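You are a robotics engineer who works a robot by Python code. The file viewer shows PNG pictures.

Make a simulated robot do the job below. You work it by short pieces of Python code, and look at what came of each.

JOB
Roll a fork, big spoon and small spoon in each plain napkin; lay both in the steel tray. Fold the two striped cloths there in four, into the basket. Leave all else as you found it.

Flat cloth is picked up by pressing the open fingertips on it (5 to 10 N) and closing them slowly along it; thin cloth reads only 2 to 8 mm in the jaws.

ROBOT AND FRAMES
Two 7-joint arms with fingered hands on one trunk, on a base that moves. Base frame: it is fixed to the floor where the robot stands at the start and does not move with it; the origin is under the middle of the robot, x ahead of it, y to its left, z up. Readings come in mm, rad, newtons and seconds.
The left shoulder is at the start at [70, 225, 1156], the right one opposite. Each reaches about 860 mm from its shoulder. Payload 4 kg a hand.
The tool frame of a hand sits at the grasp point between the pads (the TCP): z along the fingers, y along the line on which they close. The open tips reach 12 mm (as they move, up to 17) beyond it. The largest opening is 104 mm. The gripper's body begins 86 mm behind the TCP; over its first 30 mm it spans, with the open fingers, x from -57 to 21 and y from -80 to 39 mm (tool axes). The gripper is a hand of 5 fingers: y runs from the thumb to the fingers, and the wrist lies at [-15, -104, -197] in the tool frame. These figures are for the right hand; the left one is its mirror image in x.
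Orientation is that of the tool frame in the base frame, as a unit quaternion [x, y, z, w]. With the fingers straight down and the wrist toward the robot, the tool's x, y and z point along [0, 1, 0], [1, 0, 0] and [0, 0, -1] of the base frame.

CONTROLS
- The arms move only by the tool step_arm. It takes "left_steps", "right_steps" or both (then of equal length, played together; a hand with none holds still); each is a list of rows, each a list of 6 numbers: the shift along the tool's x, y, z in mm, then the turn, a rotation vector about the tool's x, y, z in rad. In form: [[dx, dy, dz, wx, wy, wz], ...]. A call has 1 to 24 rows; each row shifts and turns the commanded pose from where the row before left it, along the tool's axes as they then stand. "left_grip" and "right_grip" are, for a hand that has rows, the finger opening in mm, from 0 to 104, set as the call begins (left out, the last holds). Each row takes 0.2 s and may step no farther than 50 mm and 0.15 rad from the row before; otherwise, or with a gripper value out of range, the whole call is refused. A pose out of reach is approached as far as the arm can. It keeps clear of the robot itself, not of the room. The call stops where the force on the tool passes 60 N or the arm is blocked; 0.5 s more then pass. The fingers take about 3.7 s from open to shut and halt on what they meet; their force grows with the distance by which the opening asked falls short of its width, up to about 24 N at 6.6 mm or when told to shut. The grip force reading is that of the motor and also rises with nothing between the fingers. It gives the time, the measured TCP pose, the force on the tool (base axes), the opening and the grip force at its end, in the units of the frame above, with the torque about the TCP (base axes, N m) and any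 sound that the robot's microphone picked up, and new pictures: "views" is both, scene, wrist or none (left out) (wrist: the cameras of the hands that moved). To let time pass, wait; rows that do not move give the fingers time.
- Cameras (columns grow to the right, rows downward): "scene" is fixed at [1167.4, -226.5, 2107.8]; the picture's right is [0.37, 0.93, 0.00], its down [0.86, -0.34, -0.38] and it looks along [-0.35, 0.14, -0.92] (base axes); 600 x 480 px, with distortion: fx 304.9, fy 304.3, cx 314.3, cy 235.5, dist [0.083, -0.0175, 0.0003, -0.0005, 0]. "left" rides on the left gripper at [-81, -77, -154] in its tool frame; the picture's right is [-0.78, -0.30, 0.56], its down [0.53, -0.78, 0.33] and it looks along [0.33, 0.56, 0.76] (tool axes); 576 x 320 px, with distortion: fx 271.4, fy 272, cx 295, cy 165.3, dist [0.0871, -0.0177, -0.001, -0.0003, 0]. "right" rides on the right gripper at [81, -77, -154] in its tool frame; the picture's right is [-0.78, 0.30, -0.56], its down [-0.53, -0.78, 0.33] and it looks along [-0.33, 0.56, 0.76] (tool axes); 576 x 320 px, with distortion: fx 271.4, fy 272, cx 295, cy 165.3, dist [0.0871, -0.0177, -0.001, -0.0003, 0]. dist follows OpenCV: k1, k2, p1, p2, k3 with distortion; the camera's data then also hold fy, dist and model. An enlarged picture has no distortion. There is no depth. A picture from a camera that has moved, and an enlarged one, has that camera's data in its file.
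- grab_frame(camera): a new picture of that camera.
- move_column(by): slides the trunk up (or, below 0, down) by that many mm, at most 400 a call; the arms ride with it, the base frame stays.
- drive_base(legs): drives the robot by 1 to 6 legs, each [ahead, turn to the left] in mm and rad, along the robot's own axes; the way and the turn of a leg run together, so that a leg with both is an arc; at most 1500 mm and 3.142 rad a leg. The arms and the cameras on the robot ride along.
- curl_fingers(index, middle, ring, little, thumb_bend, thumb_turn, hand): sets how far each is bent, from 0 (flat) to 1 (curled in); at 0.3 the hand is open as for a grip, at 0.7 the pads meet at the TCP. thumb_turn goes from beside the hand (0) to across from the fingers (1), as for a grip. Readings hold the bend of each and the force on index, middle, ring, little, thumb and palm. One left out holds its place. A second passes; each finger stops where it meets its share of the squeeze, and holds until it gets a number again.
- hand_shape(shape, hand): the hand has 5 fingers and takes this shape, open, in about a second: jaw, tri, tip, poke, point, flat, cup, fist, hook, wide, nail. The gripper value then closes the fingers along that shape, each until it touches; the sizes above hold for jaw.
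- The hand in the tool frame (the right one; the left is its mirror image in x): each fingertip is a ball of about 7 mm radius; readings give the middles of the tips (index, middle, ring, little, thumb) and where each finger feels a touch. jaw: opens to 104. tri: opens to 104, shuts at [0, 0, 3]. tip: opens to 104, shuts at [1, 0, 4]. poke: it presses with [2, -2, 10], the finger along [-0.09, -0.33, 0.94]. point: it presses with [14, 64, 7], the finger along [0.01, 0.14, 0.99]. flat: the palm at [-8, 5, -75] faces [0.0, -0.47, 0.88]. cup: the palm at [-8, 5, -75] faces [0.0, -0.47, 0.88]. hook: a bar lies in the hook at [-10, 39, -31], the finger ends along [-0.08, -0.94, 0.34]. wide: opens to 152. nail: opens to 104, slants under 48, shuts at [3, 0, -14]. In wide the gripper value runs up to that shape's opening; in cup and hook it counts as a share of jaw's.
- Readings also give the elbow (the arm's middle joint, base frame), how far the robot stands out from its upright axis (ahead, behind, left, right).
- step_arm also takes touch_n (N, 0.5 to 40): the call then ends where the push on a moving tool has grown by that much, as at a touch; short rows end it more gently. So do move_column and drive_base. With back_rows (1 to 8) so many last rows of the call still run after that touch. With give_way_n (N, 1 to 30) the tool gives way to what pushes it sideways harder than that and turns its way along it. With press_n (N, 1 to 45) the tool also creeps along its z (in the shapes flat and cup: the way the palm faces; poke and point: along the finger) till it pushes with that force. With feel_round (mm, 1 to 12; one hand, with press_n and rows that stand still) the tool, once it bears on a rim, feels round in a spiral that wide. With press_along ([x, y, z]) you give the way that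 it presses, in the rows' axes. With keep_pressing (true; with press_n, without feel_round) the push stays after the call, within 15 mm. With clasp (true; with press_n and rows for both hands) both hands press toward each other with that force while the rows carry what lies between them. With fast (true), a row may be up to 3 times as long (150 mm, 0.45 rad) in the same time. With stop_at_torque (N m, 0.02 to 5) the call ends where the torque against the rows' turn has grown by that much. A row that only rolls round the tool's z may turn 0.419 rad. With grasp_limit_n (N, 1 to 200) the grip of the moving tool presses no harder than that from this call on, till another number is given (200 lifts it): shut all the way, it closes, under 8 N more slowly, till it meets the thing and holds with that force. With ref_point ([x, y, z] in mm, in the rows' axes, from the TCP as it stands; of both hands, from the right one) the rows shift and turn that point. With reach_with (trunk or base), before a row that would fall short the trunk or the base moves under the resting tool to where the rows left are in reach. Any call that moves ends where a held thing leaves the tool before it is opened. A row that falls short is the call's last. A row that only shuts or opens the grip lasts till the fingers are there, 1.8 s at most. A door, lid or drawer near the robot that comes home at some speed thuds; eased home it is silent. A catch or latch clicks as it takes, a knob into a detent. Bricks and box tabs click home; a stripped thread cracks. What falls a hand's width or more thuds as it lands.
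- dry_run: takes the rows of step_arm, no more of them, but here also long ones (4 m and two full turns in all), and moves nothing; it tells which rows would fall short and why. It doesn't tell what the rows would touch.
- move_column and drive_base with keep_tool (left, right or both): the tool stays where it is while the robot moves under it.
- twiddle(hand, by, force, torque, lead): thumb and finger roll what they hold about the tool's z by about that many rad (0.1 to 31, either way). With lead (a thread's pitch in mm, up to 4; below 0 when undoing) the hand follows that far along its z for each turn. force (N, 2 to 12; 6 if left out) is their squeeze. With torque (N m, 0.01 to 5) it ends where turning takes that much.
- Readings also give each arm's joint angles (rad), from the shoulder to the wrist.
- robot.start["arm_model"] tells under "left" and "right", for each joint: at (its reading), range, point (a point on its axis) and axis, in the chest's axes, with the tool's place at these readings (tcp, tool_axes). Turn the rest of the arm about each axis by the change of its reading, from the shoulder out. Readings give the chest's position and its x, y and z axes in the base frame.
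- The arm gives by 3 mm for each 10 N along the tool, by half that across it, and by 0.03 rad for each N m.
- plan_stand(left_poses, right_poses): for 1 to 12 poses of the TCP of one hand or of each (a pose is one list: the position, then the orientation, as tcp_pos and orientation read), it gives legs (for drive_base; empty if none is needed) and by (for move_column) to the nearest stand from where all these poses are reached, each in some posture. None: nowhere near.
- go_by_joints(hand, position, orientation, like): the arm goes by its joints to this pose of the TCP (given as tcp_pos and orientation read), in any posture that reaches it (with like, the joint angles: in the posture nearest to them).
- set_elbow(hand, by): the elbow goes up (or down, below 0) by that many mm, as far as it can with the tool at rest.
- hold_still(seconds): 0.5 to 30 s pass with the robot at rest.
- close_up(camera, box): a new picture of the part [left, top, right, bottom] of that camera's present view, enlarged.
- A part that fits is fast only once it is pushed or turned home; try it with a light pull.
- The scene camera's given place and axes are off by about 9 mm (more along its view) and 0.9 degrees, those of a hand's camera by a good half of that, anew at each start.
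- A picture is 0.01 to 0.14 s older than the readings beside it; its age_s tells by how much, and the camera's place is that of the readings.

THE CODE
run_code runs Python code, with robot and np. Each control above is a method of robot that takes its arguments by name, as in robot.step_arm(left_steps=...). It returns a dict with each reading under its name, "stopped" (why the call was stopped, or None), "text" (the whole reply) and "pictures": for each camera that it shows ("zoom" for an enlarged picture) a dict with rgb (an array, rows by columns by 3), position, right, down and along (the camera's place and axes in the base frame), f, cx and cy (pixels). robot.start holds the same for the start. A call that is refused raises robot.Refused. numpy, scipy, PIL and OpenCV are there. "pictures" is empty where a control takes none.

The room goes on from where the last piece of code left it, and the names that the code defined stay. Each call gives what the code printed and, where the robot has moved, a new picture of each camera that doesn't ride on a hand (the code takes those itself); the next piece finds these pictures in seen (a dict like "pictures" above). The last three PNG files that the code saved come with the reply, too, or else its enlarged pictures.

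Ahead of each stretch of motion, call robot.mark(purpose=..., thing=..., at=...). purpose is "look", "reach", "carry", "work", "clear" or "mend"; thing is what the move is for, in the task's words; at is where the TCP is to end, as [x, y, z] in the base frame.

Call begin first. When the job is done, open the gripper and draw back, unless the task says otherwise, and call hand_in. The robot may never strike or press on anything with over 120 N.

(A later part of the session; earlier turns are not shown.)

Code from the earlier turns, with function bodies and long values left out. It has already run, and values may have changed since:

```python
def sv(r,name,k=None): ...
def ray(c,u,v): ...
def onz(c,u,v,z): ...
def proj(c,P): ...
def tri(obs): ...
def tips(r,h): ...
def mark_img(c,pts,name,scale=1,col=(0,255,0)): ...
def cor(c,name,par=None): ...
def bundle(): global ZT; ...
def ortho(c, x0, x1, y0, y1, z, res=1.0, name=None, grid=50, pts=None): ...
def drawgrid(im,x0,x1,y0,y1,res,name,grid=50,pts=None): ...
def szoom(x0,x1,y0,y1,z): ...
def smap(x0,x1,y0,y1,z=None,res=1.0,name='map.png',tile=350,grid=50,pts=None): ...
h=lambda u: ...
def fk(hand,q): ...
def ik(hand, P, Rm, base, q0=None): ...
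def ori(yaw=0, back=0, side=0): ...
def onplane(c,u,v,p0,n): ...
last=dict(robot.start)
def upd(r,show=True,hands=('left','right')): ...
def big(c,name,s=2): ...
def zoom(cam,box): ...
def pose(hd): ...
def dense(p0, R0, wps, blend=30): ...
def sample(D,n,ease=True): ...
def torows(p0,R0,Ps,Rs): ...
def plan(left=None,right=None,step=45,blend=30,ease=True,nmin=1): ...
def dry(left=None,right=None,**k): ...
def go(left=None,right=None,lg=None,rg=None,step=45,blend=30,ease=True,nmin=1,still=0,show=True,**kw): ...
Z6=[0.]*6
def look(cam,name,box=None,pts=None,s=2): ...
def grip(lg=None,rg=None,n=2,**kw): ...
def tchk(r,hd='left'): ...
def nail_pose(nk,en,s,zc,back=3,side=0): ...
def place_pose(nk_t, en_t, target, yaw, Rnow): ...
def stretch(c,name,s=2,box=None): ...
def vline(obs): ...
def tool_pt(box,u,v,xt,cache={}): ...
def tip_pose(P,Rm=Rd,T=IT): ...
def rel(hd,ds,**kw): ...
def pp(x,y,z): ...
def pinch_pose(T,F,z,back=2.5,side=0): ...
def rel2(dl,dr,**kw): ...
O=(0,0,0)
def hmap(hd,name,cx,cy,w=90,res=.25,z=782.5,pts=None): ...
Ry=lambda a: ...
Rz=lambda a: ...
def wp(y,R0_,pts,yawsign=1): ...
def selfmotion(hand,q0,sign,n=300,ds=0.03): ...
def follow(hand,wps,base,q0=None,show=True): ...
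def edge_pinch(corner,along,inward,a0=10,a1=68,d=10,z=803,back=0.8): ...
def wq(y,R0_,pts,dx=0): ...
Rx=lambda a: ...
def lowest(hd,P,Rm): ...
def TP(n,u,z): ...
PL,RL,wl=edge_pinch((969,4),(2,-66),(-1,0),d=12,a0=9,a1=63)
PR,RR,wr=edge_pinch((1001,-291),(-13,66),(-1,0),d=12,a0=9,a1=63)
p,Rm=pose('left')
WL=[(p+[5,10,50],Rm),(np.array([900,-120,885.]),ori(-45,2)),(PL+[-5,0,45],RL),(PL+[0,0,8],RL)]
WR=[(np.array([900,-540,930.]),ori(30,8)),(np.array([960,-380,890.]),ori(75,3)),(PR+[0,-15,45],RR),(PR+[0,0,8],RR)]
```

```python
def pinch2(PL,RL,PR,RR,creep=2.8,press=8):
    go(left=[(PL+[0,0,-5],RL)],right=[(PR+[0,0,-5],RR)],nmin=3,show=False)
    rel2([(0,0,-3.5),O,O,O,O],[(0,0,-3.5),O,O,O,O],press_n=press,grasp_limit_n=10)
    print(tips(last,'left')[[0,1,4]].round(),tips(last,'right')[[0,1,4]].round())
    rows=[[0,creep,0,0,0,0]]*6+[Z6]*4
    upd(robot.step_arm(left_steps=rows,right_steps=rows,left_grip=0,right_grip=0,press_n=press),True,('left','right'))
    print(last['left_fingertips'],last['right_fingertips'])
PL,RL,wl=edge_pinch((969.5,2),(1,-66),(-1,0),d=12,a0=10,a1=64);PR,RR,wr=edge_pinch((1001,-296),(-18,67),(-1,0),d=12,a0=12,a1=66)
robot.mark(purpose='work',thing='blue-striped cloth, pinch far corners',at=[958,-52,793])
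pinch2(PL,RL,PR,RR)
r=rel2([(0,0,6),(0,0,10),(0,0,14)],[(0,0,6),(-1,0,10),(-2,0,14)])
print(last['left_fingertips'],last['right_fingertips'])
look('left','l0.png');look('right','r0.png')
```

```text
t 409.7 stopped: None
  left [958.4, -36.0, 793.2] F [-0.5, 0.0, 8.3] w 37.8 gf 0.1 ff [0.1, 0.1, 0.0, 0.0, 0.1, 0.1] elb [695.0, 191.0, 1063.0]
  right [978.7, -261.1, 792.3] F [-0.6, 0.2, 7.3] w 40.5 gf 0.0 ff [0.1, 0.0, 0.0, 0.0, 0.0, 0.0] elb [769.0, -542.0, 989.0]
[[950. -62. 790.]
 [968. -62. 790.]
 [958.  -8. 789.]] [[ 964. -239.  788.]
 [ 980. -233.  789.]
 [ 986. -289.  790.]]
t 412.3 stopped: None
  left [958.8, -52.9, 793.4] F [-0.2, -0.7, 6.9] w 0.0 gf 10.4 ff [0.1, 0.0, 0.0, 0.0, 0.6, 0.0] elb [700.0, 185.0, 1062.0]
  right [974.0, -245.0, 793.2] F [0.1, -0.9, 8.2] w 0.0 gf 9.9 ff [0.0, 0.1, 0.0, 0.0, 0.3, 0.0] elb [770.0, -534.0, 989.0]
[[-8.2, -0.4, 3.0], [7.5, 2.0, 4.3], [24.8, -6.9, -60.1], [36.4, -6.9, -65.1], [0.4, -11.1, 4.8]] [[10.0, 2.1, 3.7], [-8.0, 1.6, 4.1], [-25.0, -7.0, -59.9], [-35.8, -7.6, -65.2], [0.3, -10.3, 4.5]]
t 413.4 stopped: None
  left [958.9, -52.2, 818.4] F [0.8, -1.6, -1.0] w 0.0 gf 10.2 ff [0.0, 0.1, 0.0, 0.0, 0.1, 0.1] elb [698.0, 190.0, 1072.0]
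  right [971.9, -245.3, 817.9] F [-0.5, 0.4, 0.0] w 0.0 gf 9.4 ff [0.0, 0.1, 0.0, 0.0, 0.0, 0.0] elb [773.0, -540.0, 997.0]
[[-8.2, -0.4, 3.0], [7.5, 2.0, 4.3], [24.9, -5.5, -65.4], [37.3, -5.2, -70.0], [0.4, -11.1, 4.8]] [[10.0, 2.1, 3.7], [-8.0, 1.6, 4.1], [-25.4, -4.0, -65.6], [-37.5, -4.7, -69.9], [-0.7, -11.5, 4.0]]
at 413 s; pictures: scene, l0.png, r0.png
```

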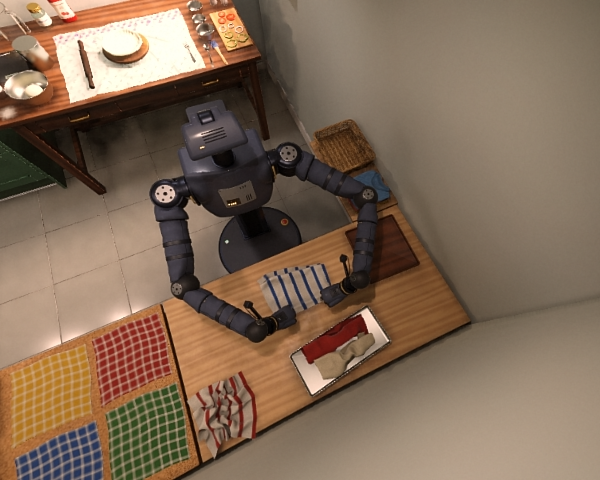

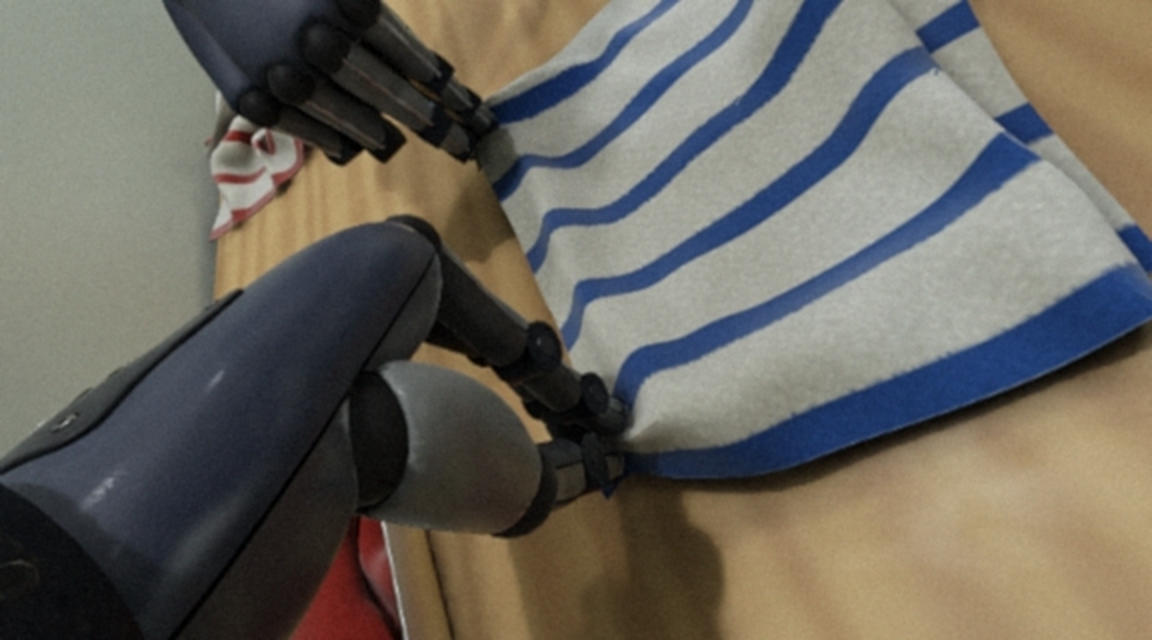

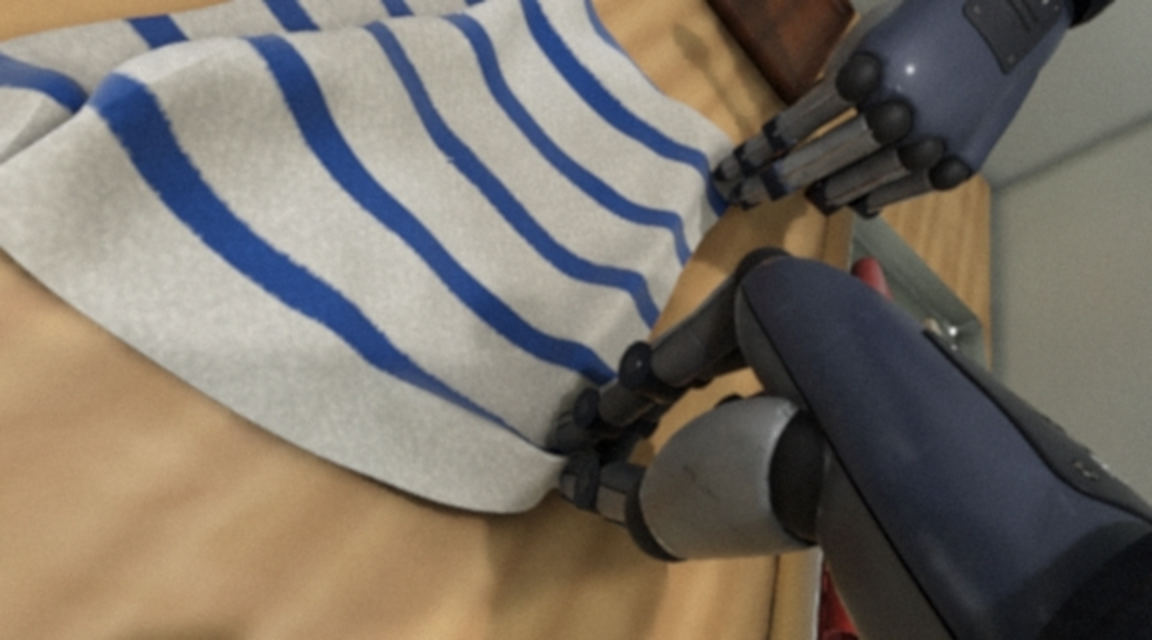

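```python
def both(pts,yl,yr,yaw=0,dxr=0):
    # pts: (x,z,lean back); hands symmetric, thumbs outward
    return ([(np.array([x,yl,z],float),Ry(-a)@ori(-90+yaw,0.8)) for x,z,a in pts],[(np.array([x+dxr,yr,z],float),Ry(-a)@ori(97+yaw,0.8)) for x,z,a in pts])
robot.mark(purpose='work',thing='blue-striped cloth, lift to fold in half',at=[985,-55,1110])
WL,WR=both([(962,900,12),(970,1000,28),(990,1110,42)],-55,-248)
W2L,W2R=both([(960,1040,40),(850,935,35),(830,900,25),(900,850,10),(950,800,0)],-55,-248)
dry(left=WL+W2L,right=WR+W2R)
r=go(left=WL,right=WR,step=30,still=3)
print(last['left_fingertips'],last['right_fingertips'])
look('left','l0.png');look('right','r0.png');c=szoom(780,1100,-350,50,950);big(c,'s.png',2)
```

```text
19 rows; every row is in reach
left fingertips at the last pose, as now bent (base frame): [[941.0, -55.0, 797.0], [957.0, -57.0, 796.0], [975.0, -50.0, 866.0], [987.0, -49.0, 870.0], [951.0, -44.0, 796.0]]
right fingertips at the last pose, as now bent (base frame): [[941.0, -247.0, 796.0], [958.0, -245.0, 796.0], [975.0, -250.0, 866.0], [987.0, -250.0, 870.0], [952.0, -259.0, 795.0]]
t 416.6 stopped: None
  left [989.2, -55.8, 1110.2] F [-0.5, -5.1, -1.0] w 0.0 gf 10.1 ff [0.0, 0.1, 0.0, 0.0, 0.0, 0.0] elb [642.0, 236.0, 1160.0]
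  right [989.6, -248.7, 1110.0] F [-1.6, 2.7, -1.6] w 0.0 gf 9.6 ff [0.0, 0.1, 0.0, 0.0, 0.0, 0.1] elb [779.0, -602.0, 1116.0]
[[-8.2, -0.4, 3.0], [7.0, 0.5, 4.1], [26.3, -3.8, -66.1], [37.3, -5.2, -70.0], [0.4, -11.1, 4.8]] [[10.0, 2.1, 3.7], [-8.0, 1.6, 4.1], [-25.4, -4.0, -65.6], [-37.5, -4.7, -69.9], [-0.7, -11.5, 4.0]]
at 419 s; pictures: scene, l0.png, r0.png, s.png
```

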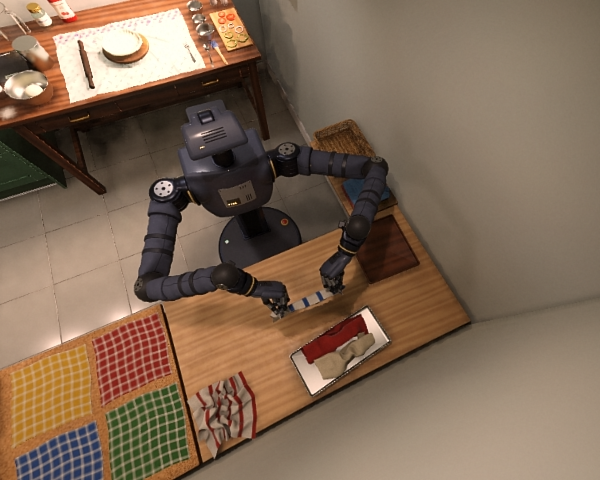

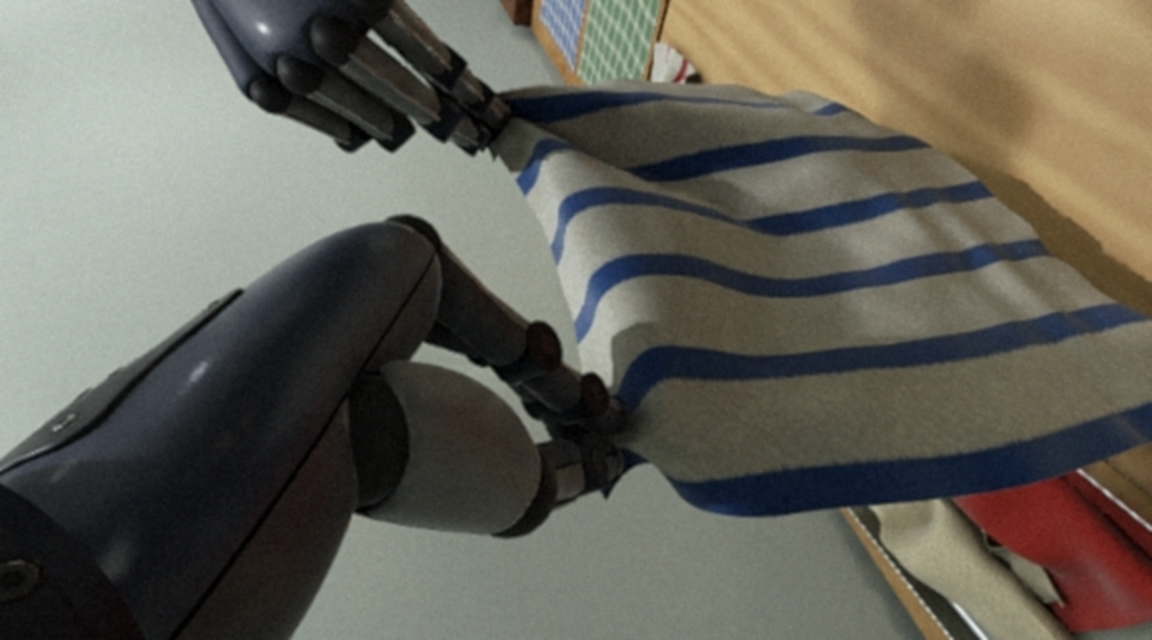

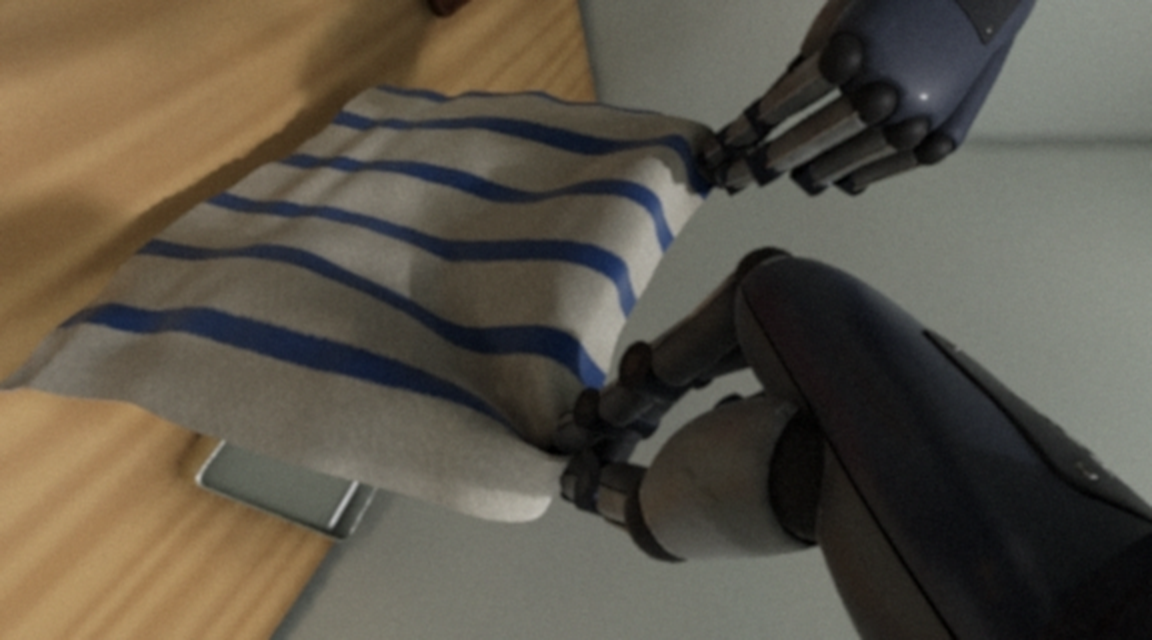

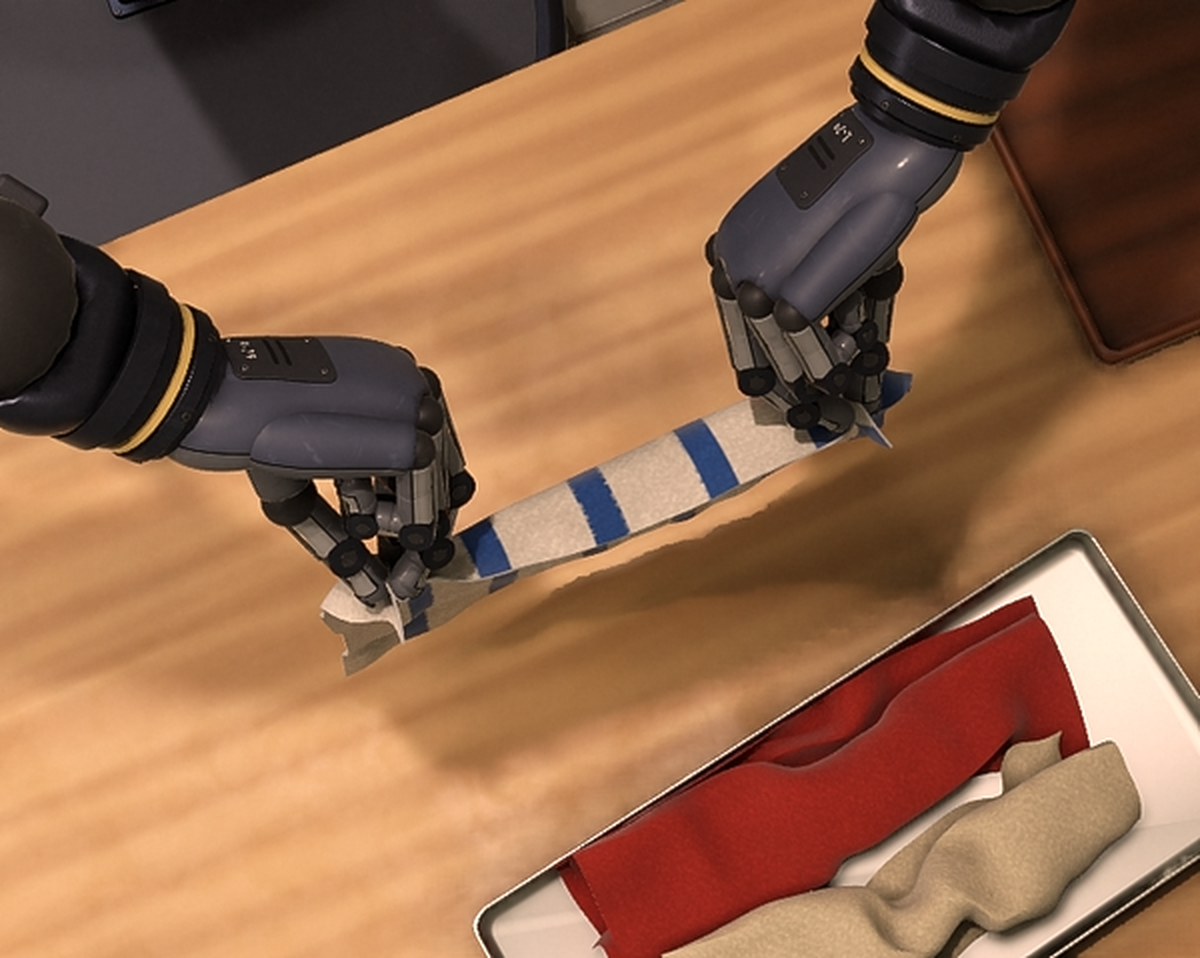

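```python
cl=cor(robot.grab_frame(camera='left')['pictures']['left'],'left');cr=cor(robot.grab_frame(camera='right')['pictures']['right'],'right')
for nm,a,b in (('s2',(1135,313),(337,119)),('s3',(1043,247),(283,160)),('s4',(990,189),(208,199)),('s5',(926,145),(140,248)),('s6',(843,109),(68,320))):
    print(nm,tri([(cl,h(a[0]),h(a[1])),(cr,h(b[0]),h(b[1]))]))
```

```text
s2 (array([971.649, -59.73 , 832.94 ]), [2.6029602027791783, 2.60296020277917])
s3 (array([ 975.947, -111.538,  829.324]), [3.4453673716049837, 3.4453673716050845])
s4 (array([ 975.547, -161.854,  818.106]), [3.7738229361349993, 3.773822936134876])
s5 (array([ 976.118, -211.037,  824.361]), [4.811409721274112, 4.811409721273835])
s6 (array([ 978.139, -263.782,  850.095]), [8.013701177930063, 8.01370117793034])
at 419 s; pictures: none, as the robot has not moved
```

```python
robot.mark(purpose='work',thing='blue-striped cloth, fold in half',at=[950,-55,797])
WL,WR=both([(982,1080,42),(915,1020,38),(800,908,28)],-55,-248)
dry(left=WL,right=WR)
r=go(left=WL,right=WR,step=25,blend=15)
print(last['left_joint angles'],last['right_joint angles'])
smap(740,1040,-350,50,783,0.4,'m1.png');look('left','l0.png');look('right','r0.png')
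```

```text
9 rows; every row is in reach
left fingertips at the last pose, as now bent (base frame): [[793.0, -54.0, 901.0], [808.0, -55.0, 908.0], [792.0, -49.0, 978.0], [800.0, -48.0, 987.0], [803.0, -43.0, 905.0]]
right fingertips at the last pose, as now bent (base frame): [[794.0, -246.0, 900.0], [809.0, -244.0, 908.0], [791.0, -249.0, 978.0], [800.0, -249.0, 987.0], [804.0, -258.0, 905.0]]
t 421.8 stopped: None
  left [799.8, -53.9, 907.8] F [0.0, -3.3, -1.5] w 0.0 gf 10.5 ff [0.0, 0.1, 0.1, 0.0, 0.0, 0.1] elb [518.0, 288.0, 1109.0]
  right [799.5, -247.1, 907.2] F [1.3, 1.3, -0.5] w 0.0 gf 10.0 ff [0.0, 0.0, 0.0, 0.0, 0.0, 0.0] elb [735.0, -649.0, 1003.0]
[1.478, 1.447, -1.585, 2.381, 1.595, -0.714, -0.867] [1.143, 0.579, -1.223, 2.307, 0.983, -1.232, -0.206]
at 422 s; pictures: scene, m1.png, l0.png, r0.png
```

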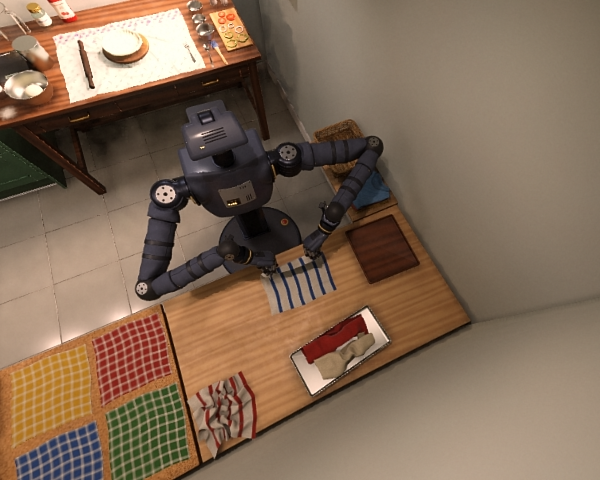

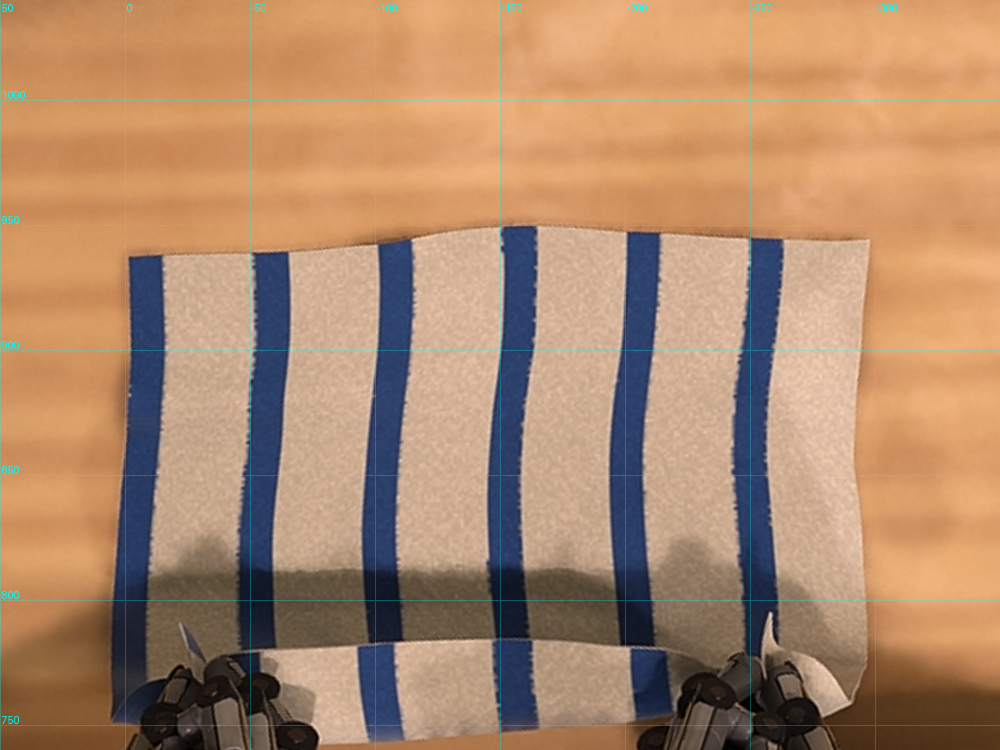

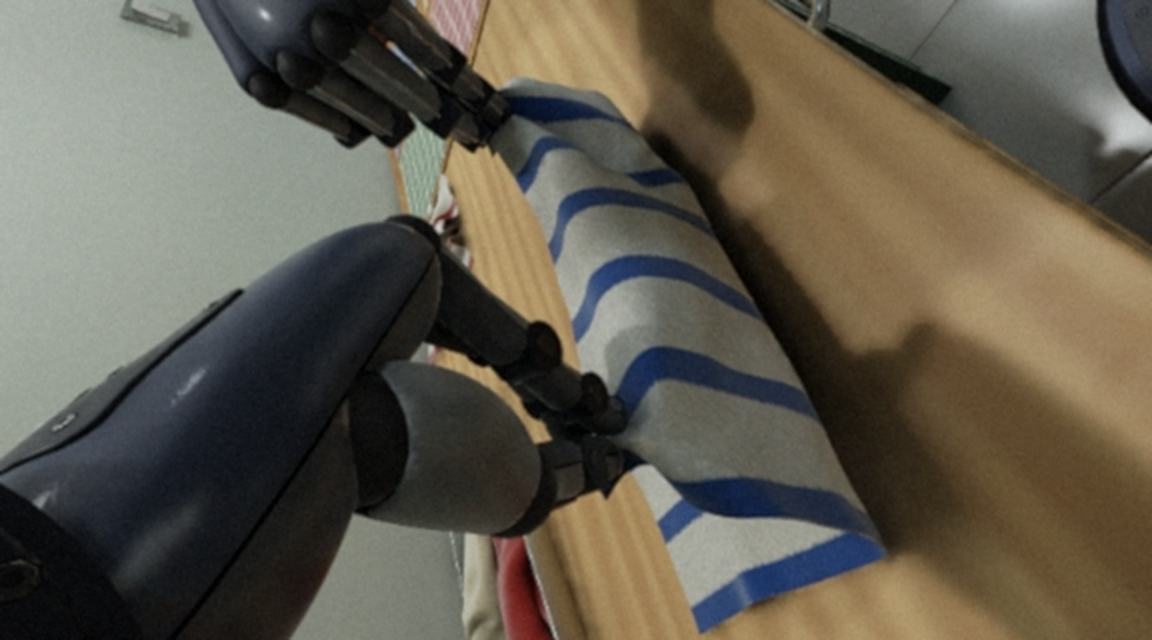

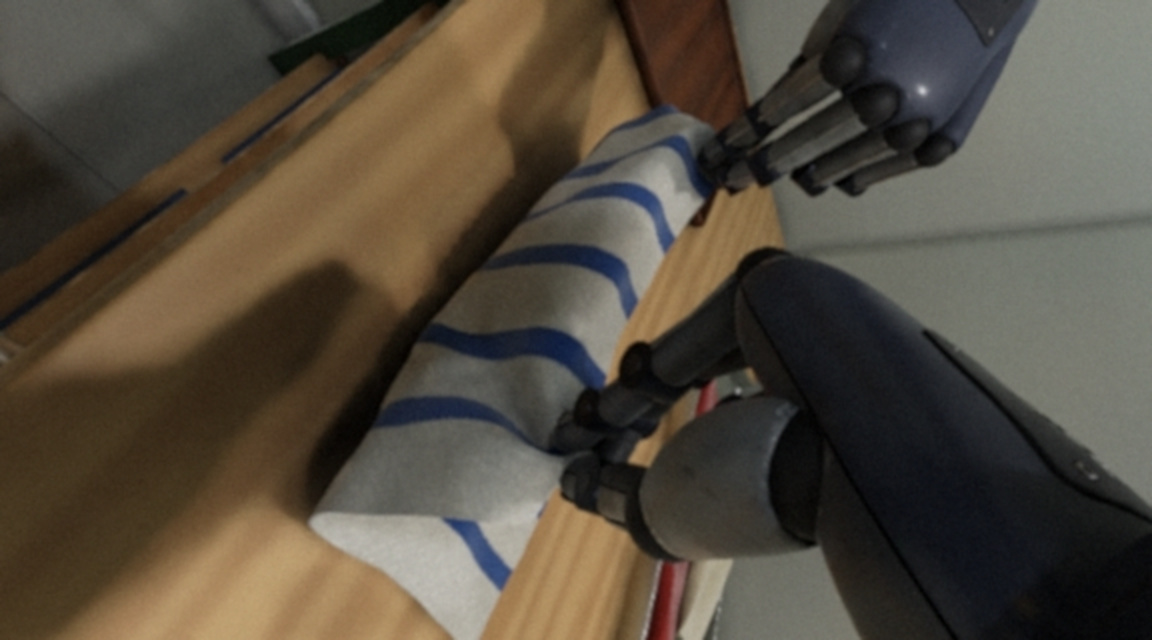

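```python
WL,WR=both([(850,885,18),(900,842,7),(927,806,0)],-50,-243,dxr=4)
r=go(left=WL,right=WR,step=18,blend=25)
smap(740,1040,-350,50,785,0.4,'m1.png');look('left','l0.png');look('right','r0.png')
```

```text
t 424.9 stopped: None
  left [926.8, -50.4, 805.5] F [-0.3, -0.7, -2.4] w 0.0 gf 10.3 ff [0.0, 0.0, 0.1, 0.0, 0.0, 0.0] elb [681.0, 207.0, 1074.0]
  right [932.0, -243.0, 805.8] F [0.5, 0.5, 1.1] w 0.0 gf 10.1 ff [0.0, 0.0, 0.0, 0.0, 0.0, 0.0] elb [755.1, -580.0, 980.0]
at 425 s; pictures: scene, m1.png, l0.png, r0.png
```

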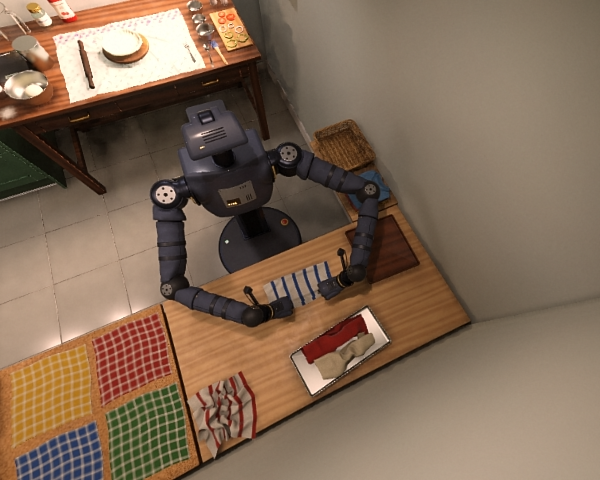

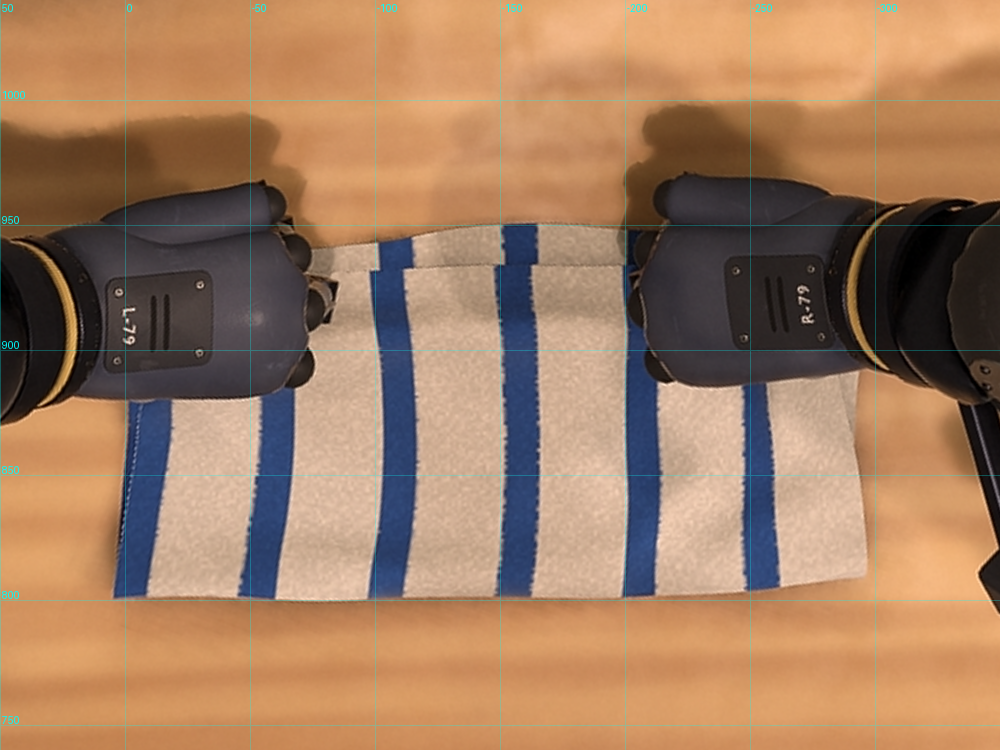

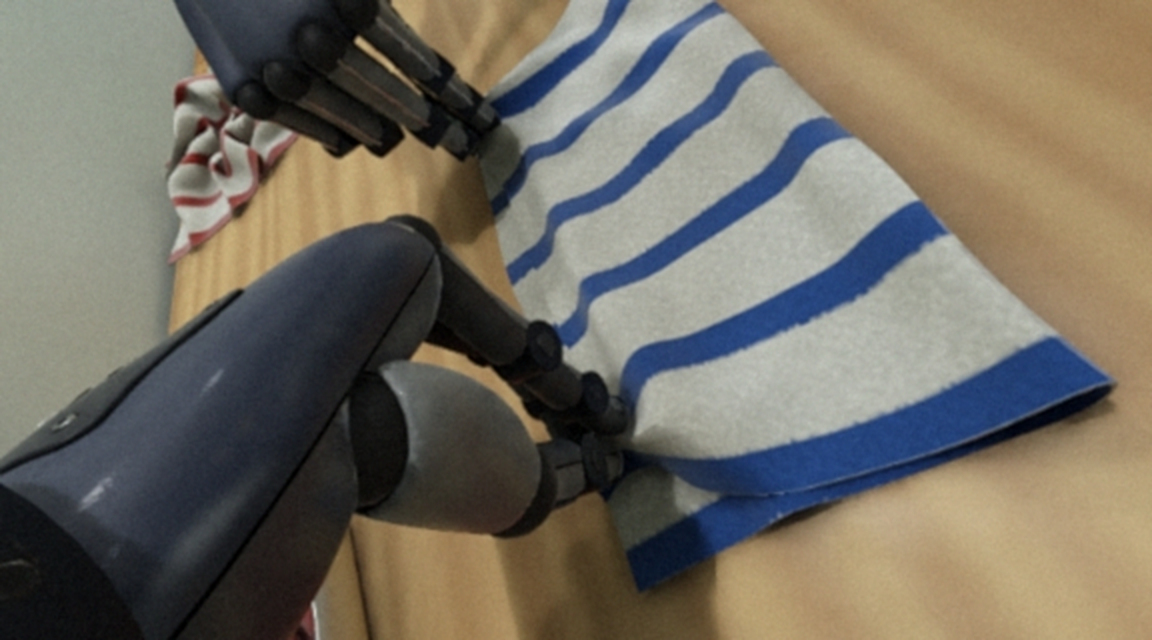

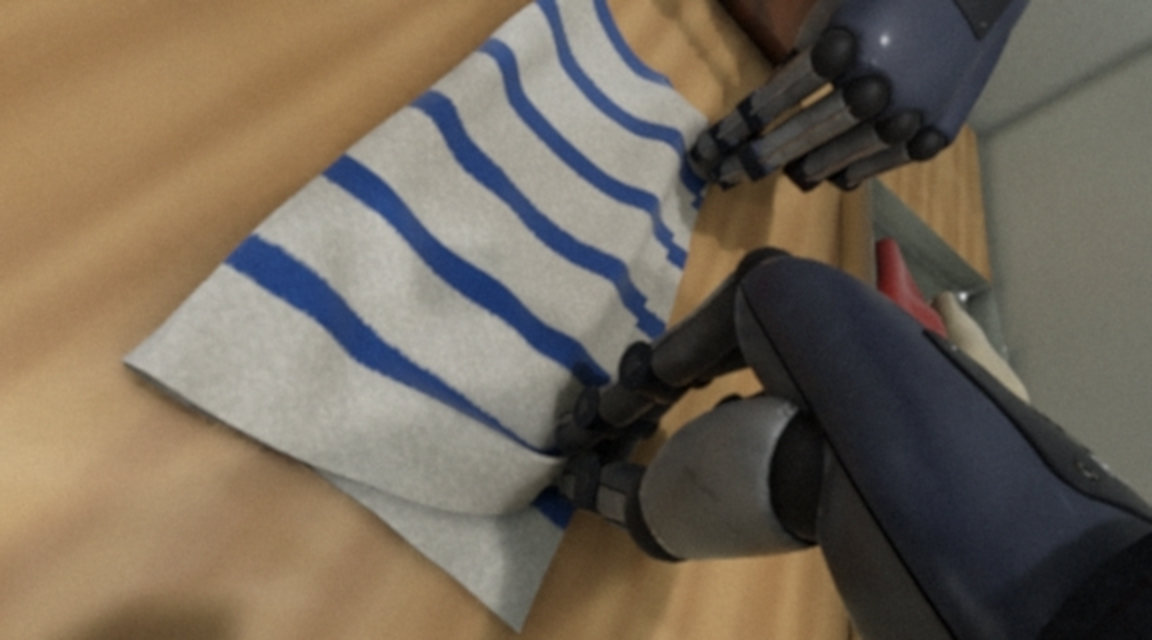

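```python
r=rel2([(3,0,-4),(3,0,-4),(0,0,-2),O,O],[(3,0,-4),(3,0,-4),(0,0,-2),O,O],press_n=2.5)
rows=[[0,-3,0,0,0,0]]*7+[Z6]*1
r=upd(robot.step_arm(left_steps=rows,right_steps=rows,left_grip=42,right_grip=42,press_n=2.5),True,('left','right'))
look('left','l0.png');look('right','r0.png')
robot.mark(purpose='clear',thing='blue-striped cloth',at=[900,20,880])
pl,Rl=pose('left');pr,Rr=pose('right')
r=go(left=[(pl+[0,0,25],Rl),(pl+[-20,40,75],Rl)],right=[(pr+[0,0,25],Rr),(pr+[-10,-130,85],ori(60,5))],step=35,blend=15)
smap(740,1040,-350,50,785,0.4,'m1.png')
```

```text
t 426.2 stopped: None
  left [933.8, -50.6, 794.3] F [-1.2, -1.1, 3.8] w 0.0 gf 9.8 ff [0.0, 0.1, 0.0, 0.0, 0.1, 0.0] elb [686.0, 201.0, 1067.0]
  right [936.4, -243.2, 795.8] F [0.4, 0.5, -0.1] w 0.0 gf 9.8 ff [0.0, 0.0, 0.0, 0.0, 0.1, 0.0] elb [755.0, -576.0, 976.0]
t 428.3 stopped: None
  left [933.1, -29.7, 793.2] F [-0.6, -2.5, 2.7] w 32.8 gf 1.8 ff [0.0, 0.1, 0.0, 0.0, 0.1, 0.0] elb [678.0, 208.0, 1065.0]
  right [939.8, -263.7, 794.2] F [1.3, 2.8, 4.7] w 40.9 gf 0.1 ff [0.0, 0.0, 0.0, 0.0, 0.0, 0.0] elb [750.0, -589.0, 975.0]
t 430.2 stopped: None
  left [914.1, 10.8, 867.8] F [-0.4, 0.1, 0.0] w 42.7 gf 0.1 ff [0.1, 0.0, 0.1, 0.0, 0.0, 0.1] elb [644.0, 237.0, 1096.0]
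  right [929.4, -394.0, 877.5] F [1.2, 0.9, -1.5] w 42.7 gf 0.1 ff [0.0, 0.1, 0.1, 0.1, 0.0, 0.0] elb [670.0, -727.0, 1013.0]
at 430 s; pictures: scene, l0.png, r0.png, m1.png
```

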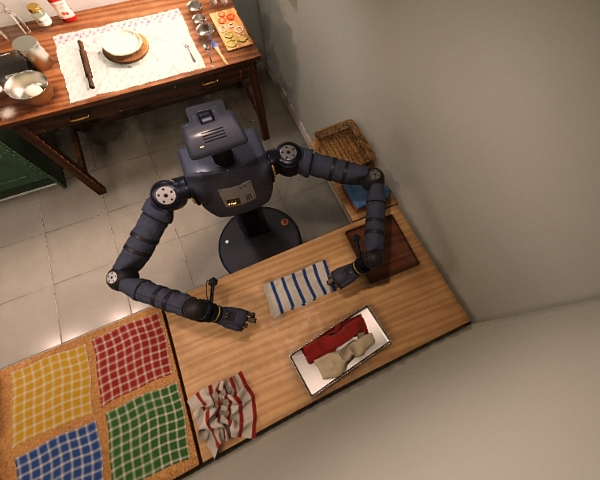

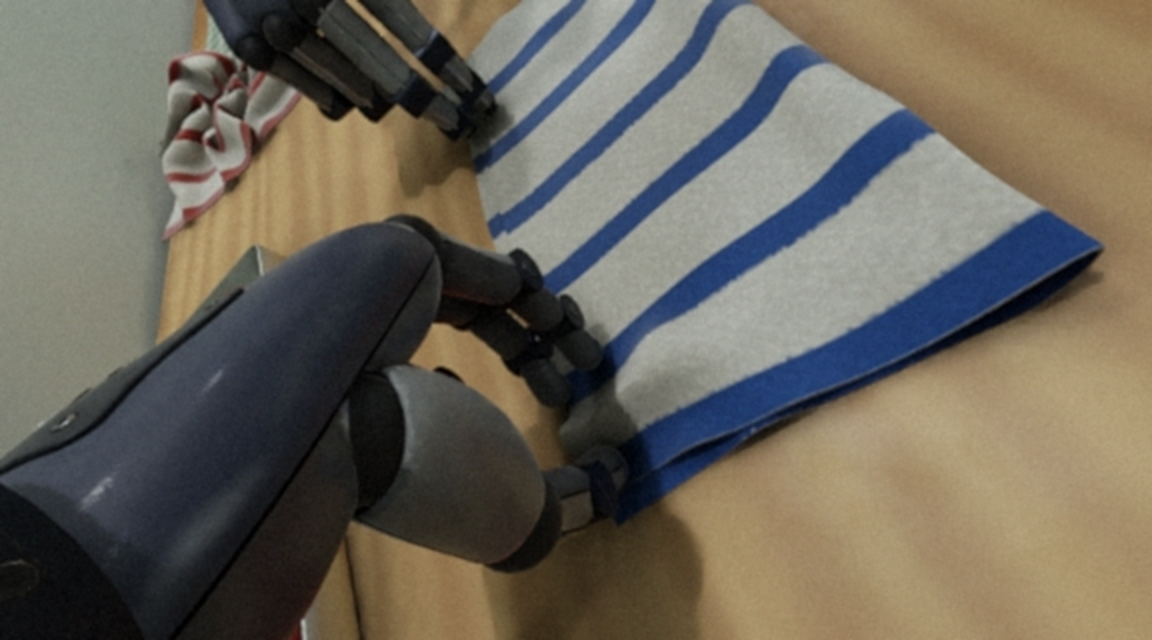

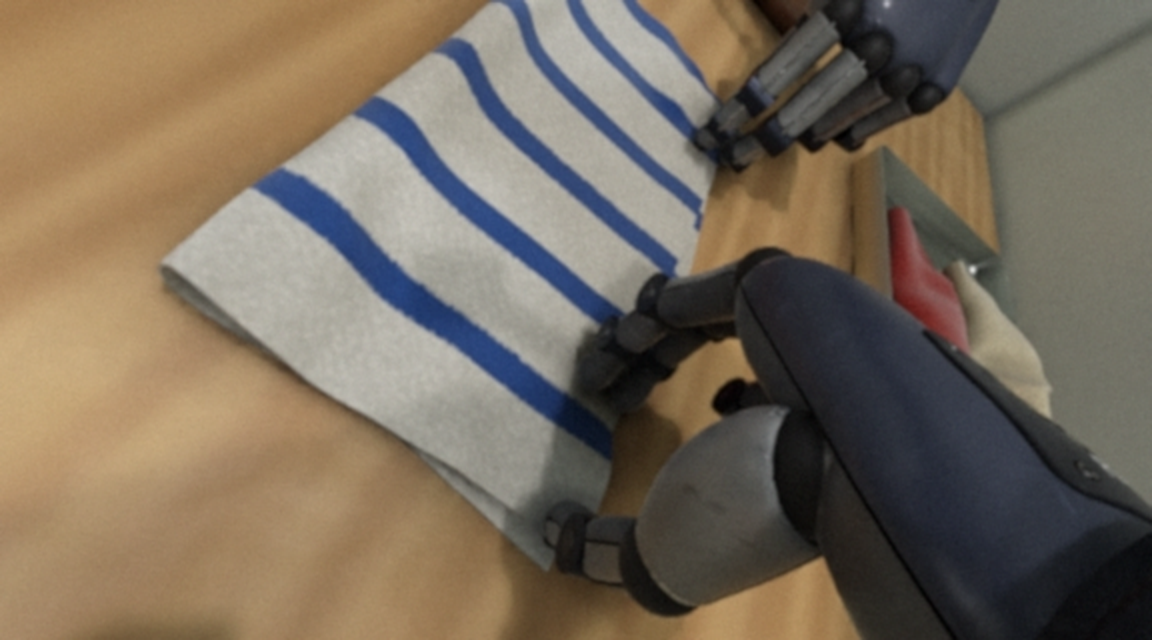

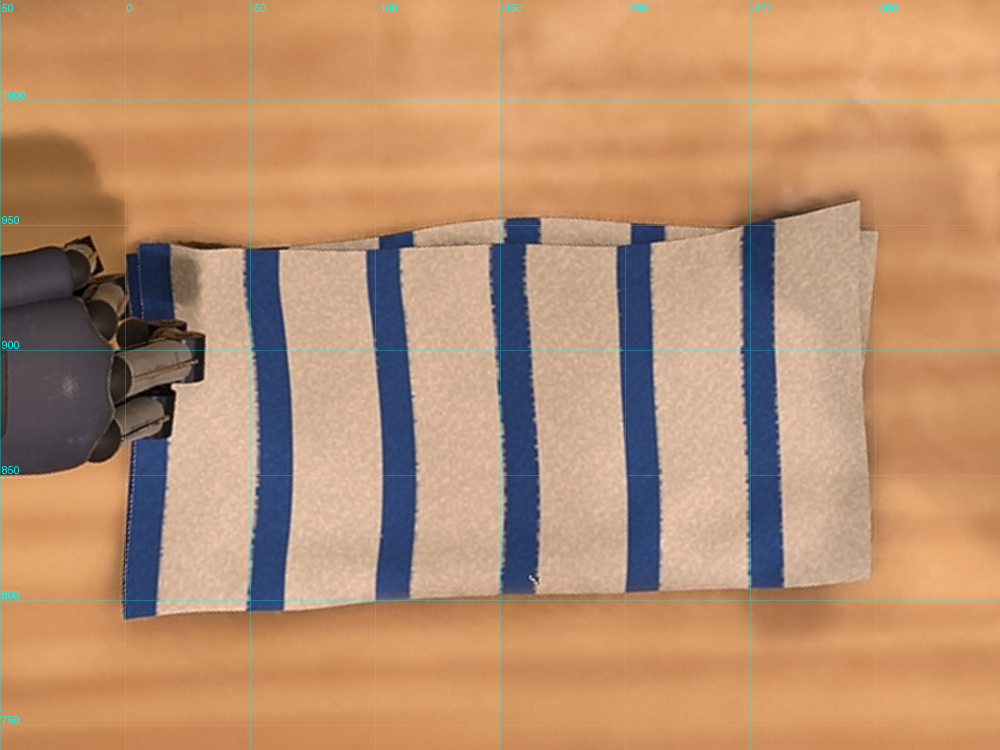

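```python
smap(100,480,140,500,850,0.45,'m1.png')
c=szoom(100,480,140,500,820);big(c,'s.png',2)
```

```text
at 430 s; pictures: m1.png, s.png
```

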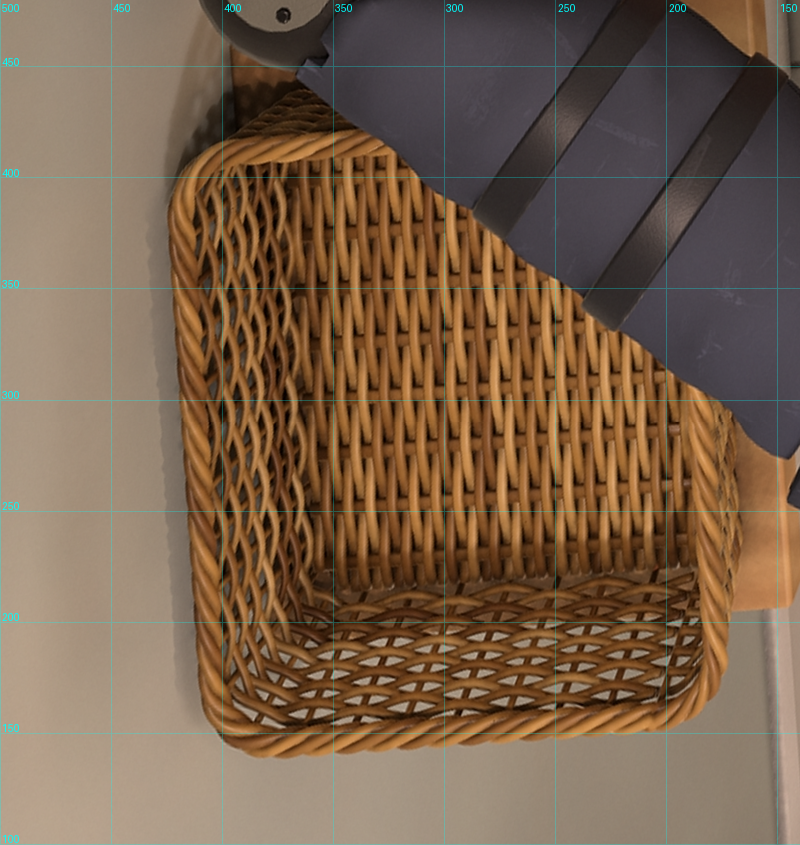

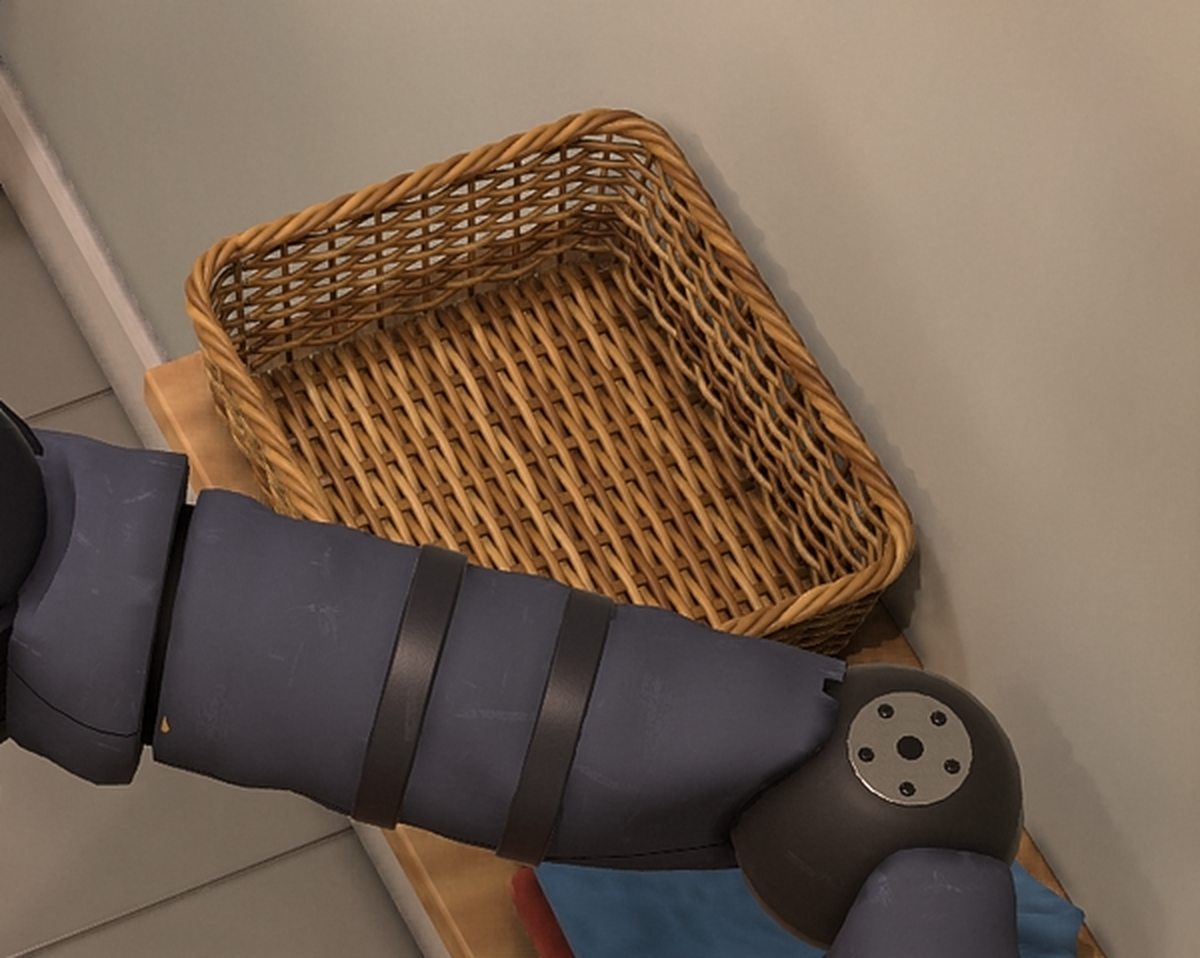

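```python
P,RL,w=pinch_pose((876,-116),(878.5,-184),803,back=0.8)
robot.mark(purpose='reach',thing='blue-striped cloth, middle line',at=[float(x) for x in P])
r=go(left=[(P+[3,15,40],RL),(P+[0,0,5],RL)],lg=w,step=35,still=1)
print(w,tips(last,'left')[[0,1,4]])
hmap('left','h1.png',880,-150,85)
BK=np.array([290.,290,0]);bx=np.array([np.cos(.063),np.sin(.063),0]);by=np.array([-bx[1],bx[0],0])
def BP(a,b,z): return BK+bx*a+by*b+[0,0,z]
Wc=[(P+[0,0,150],RL),(np.array([800,60,1020.]),ori(-20,15)),(np.array([560,290,1030.]),ori(50,25)),(BP(0,60,1020),ori(93.6,28)),(BP(0,80,930),ori(93.6,28)),(BP(0,-20,872),ori(93.6,30))]
dry(left=Wc)
B=(396,-264,.015,last['chest position'][2])
for x in follow('left',Wc,B): print(x)
```

```text
t 432.4 stopped: None
  left [875.8, -150.6, 807.8] F [0.5, -0.6, 0.6] w 52.1 gf 0.0 ff [0.1, 0.1, 0.0, 0.1, 0.0, 0.0] elb [696.0, 192.0, 1075.0]
53.54594036384536 [[ 867.614 -184.868  804.881]
 [ 886.207 -184.41   804.104]
 [ 874.472 -116.878  804.263]]
35 rows; left hand would fall short: row 11, 12, 13, 14, 15, 16, 17, 18, 19, 20, 21, 22, 23, 24 (row 11: joint 4 at its end (1 is at the shoulder); short by 43.0 mm and 0.157 rad; another posture of the arm reaches the last pose; with reach_with the robot looks for a place from which the rows are in reach)
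left fingertips at the last pose, as now bent (base frame): [[298.0, 302.0, 884.0], [280.0, 301.0, 884.0], [269.0, 235.0, 915.0], [258.0, 230.0, 920.0], [293.0, 242.0, 851.0]]
left [0.0, 0.0, 32.1, 15.7, 74.7, 150.3] [ 2.93  2.53 -0.32  2.05  0.57 -1.97 -0.79] [384. 157. 860.]
(0.0, array([ 1.66,  0.84, -1.59,  1.81,  2.04, -1.06, -0.68]), array([ 692.,  199., 1137.]))
(0.0, array([ 1.79,  1.78, -1.48,  2.41,  1.49, -0.94,  0.34]), array([ 409.,  288., 1107.]))
(32.1, array([ 2.82,  2.53, -1.35,  2.47,  1.01, -1.94,  0.15]), array([372., 167., 873.]))
(15.7, array([ 2.93,  2.53, -0.75,  2.35,  0.44, -1.97, -0.36]), array([390., 163., 864.]))
(74.7, array([ 2.93,  2.53, -0.7 ,  2.16,  0.44, -1.96, -0.48]), array([389., 162., 863.]))
(150.3, array([ 2.93,  2.53, -0.32,  2.05,  0.57, -1.97, -0.79]), array([384., 157., 860.]))
at 432 s; pictures: scene, h1.png
```

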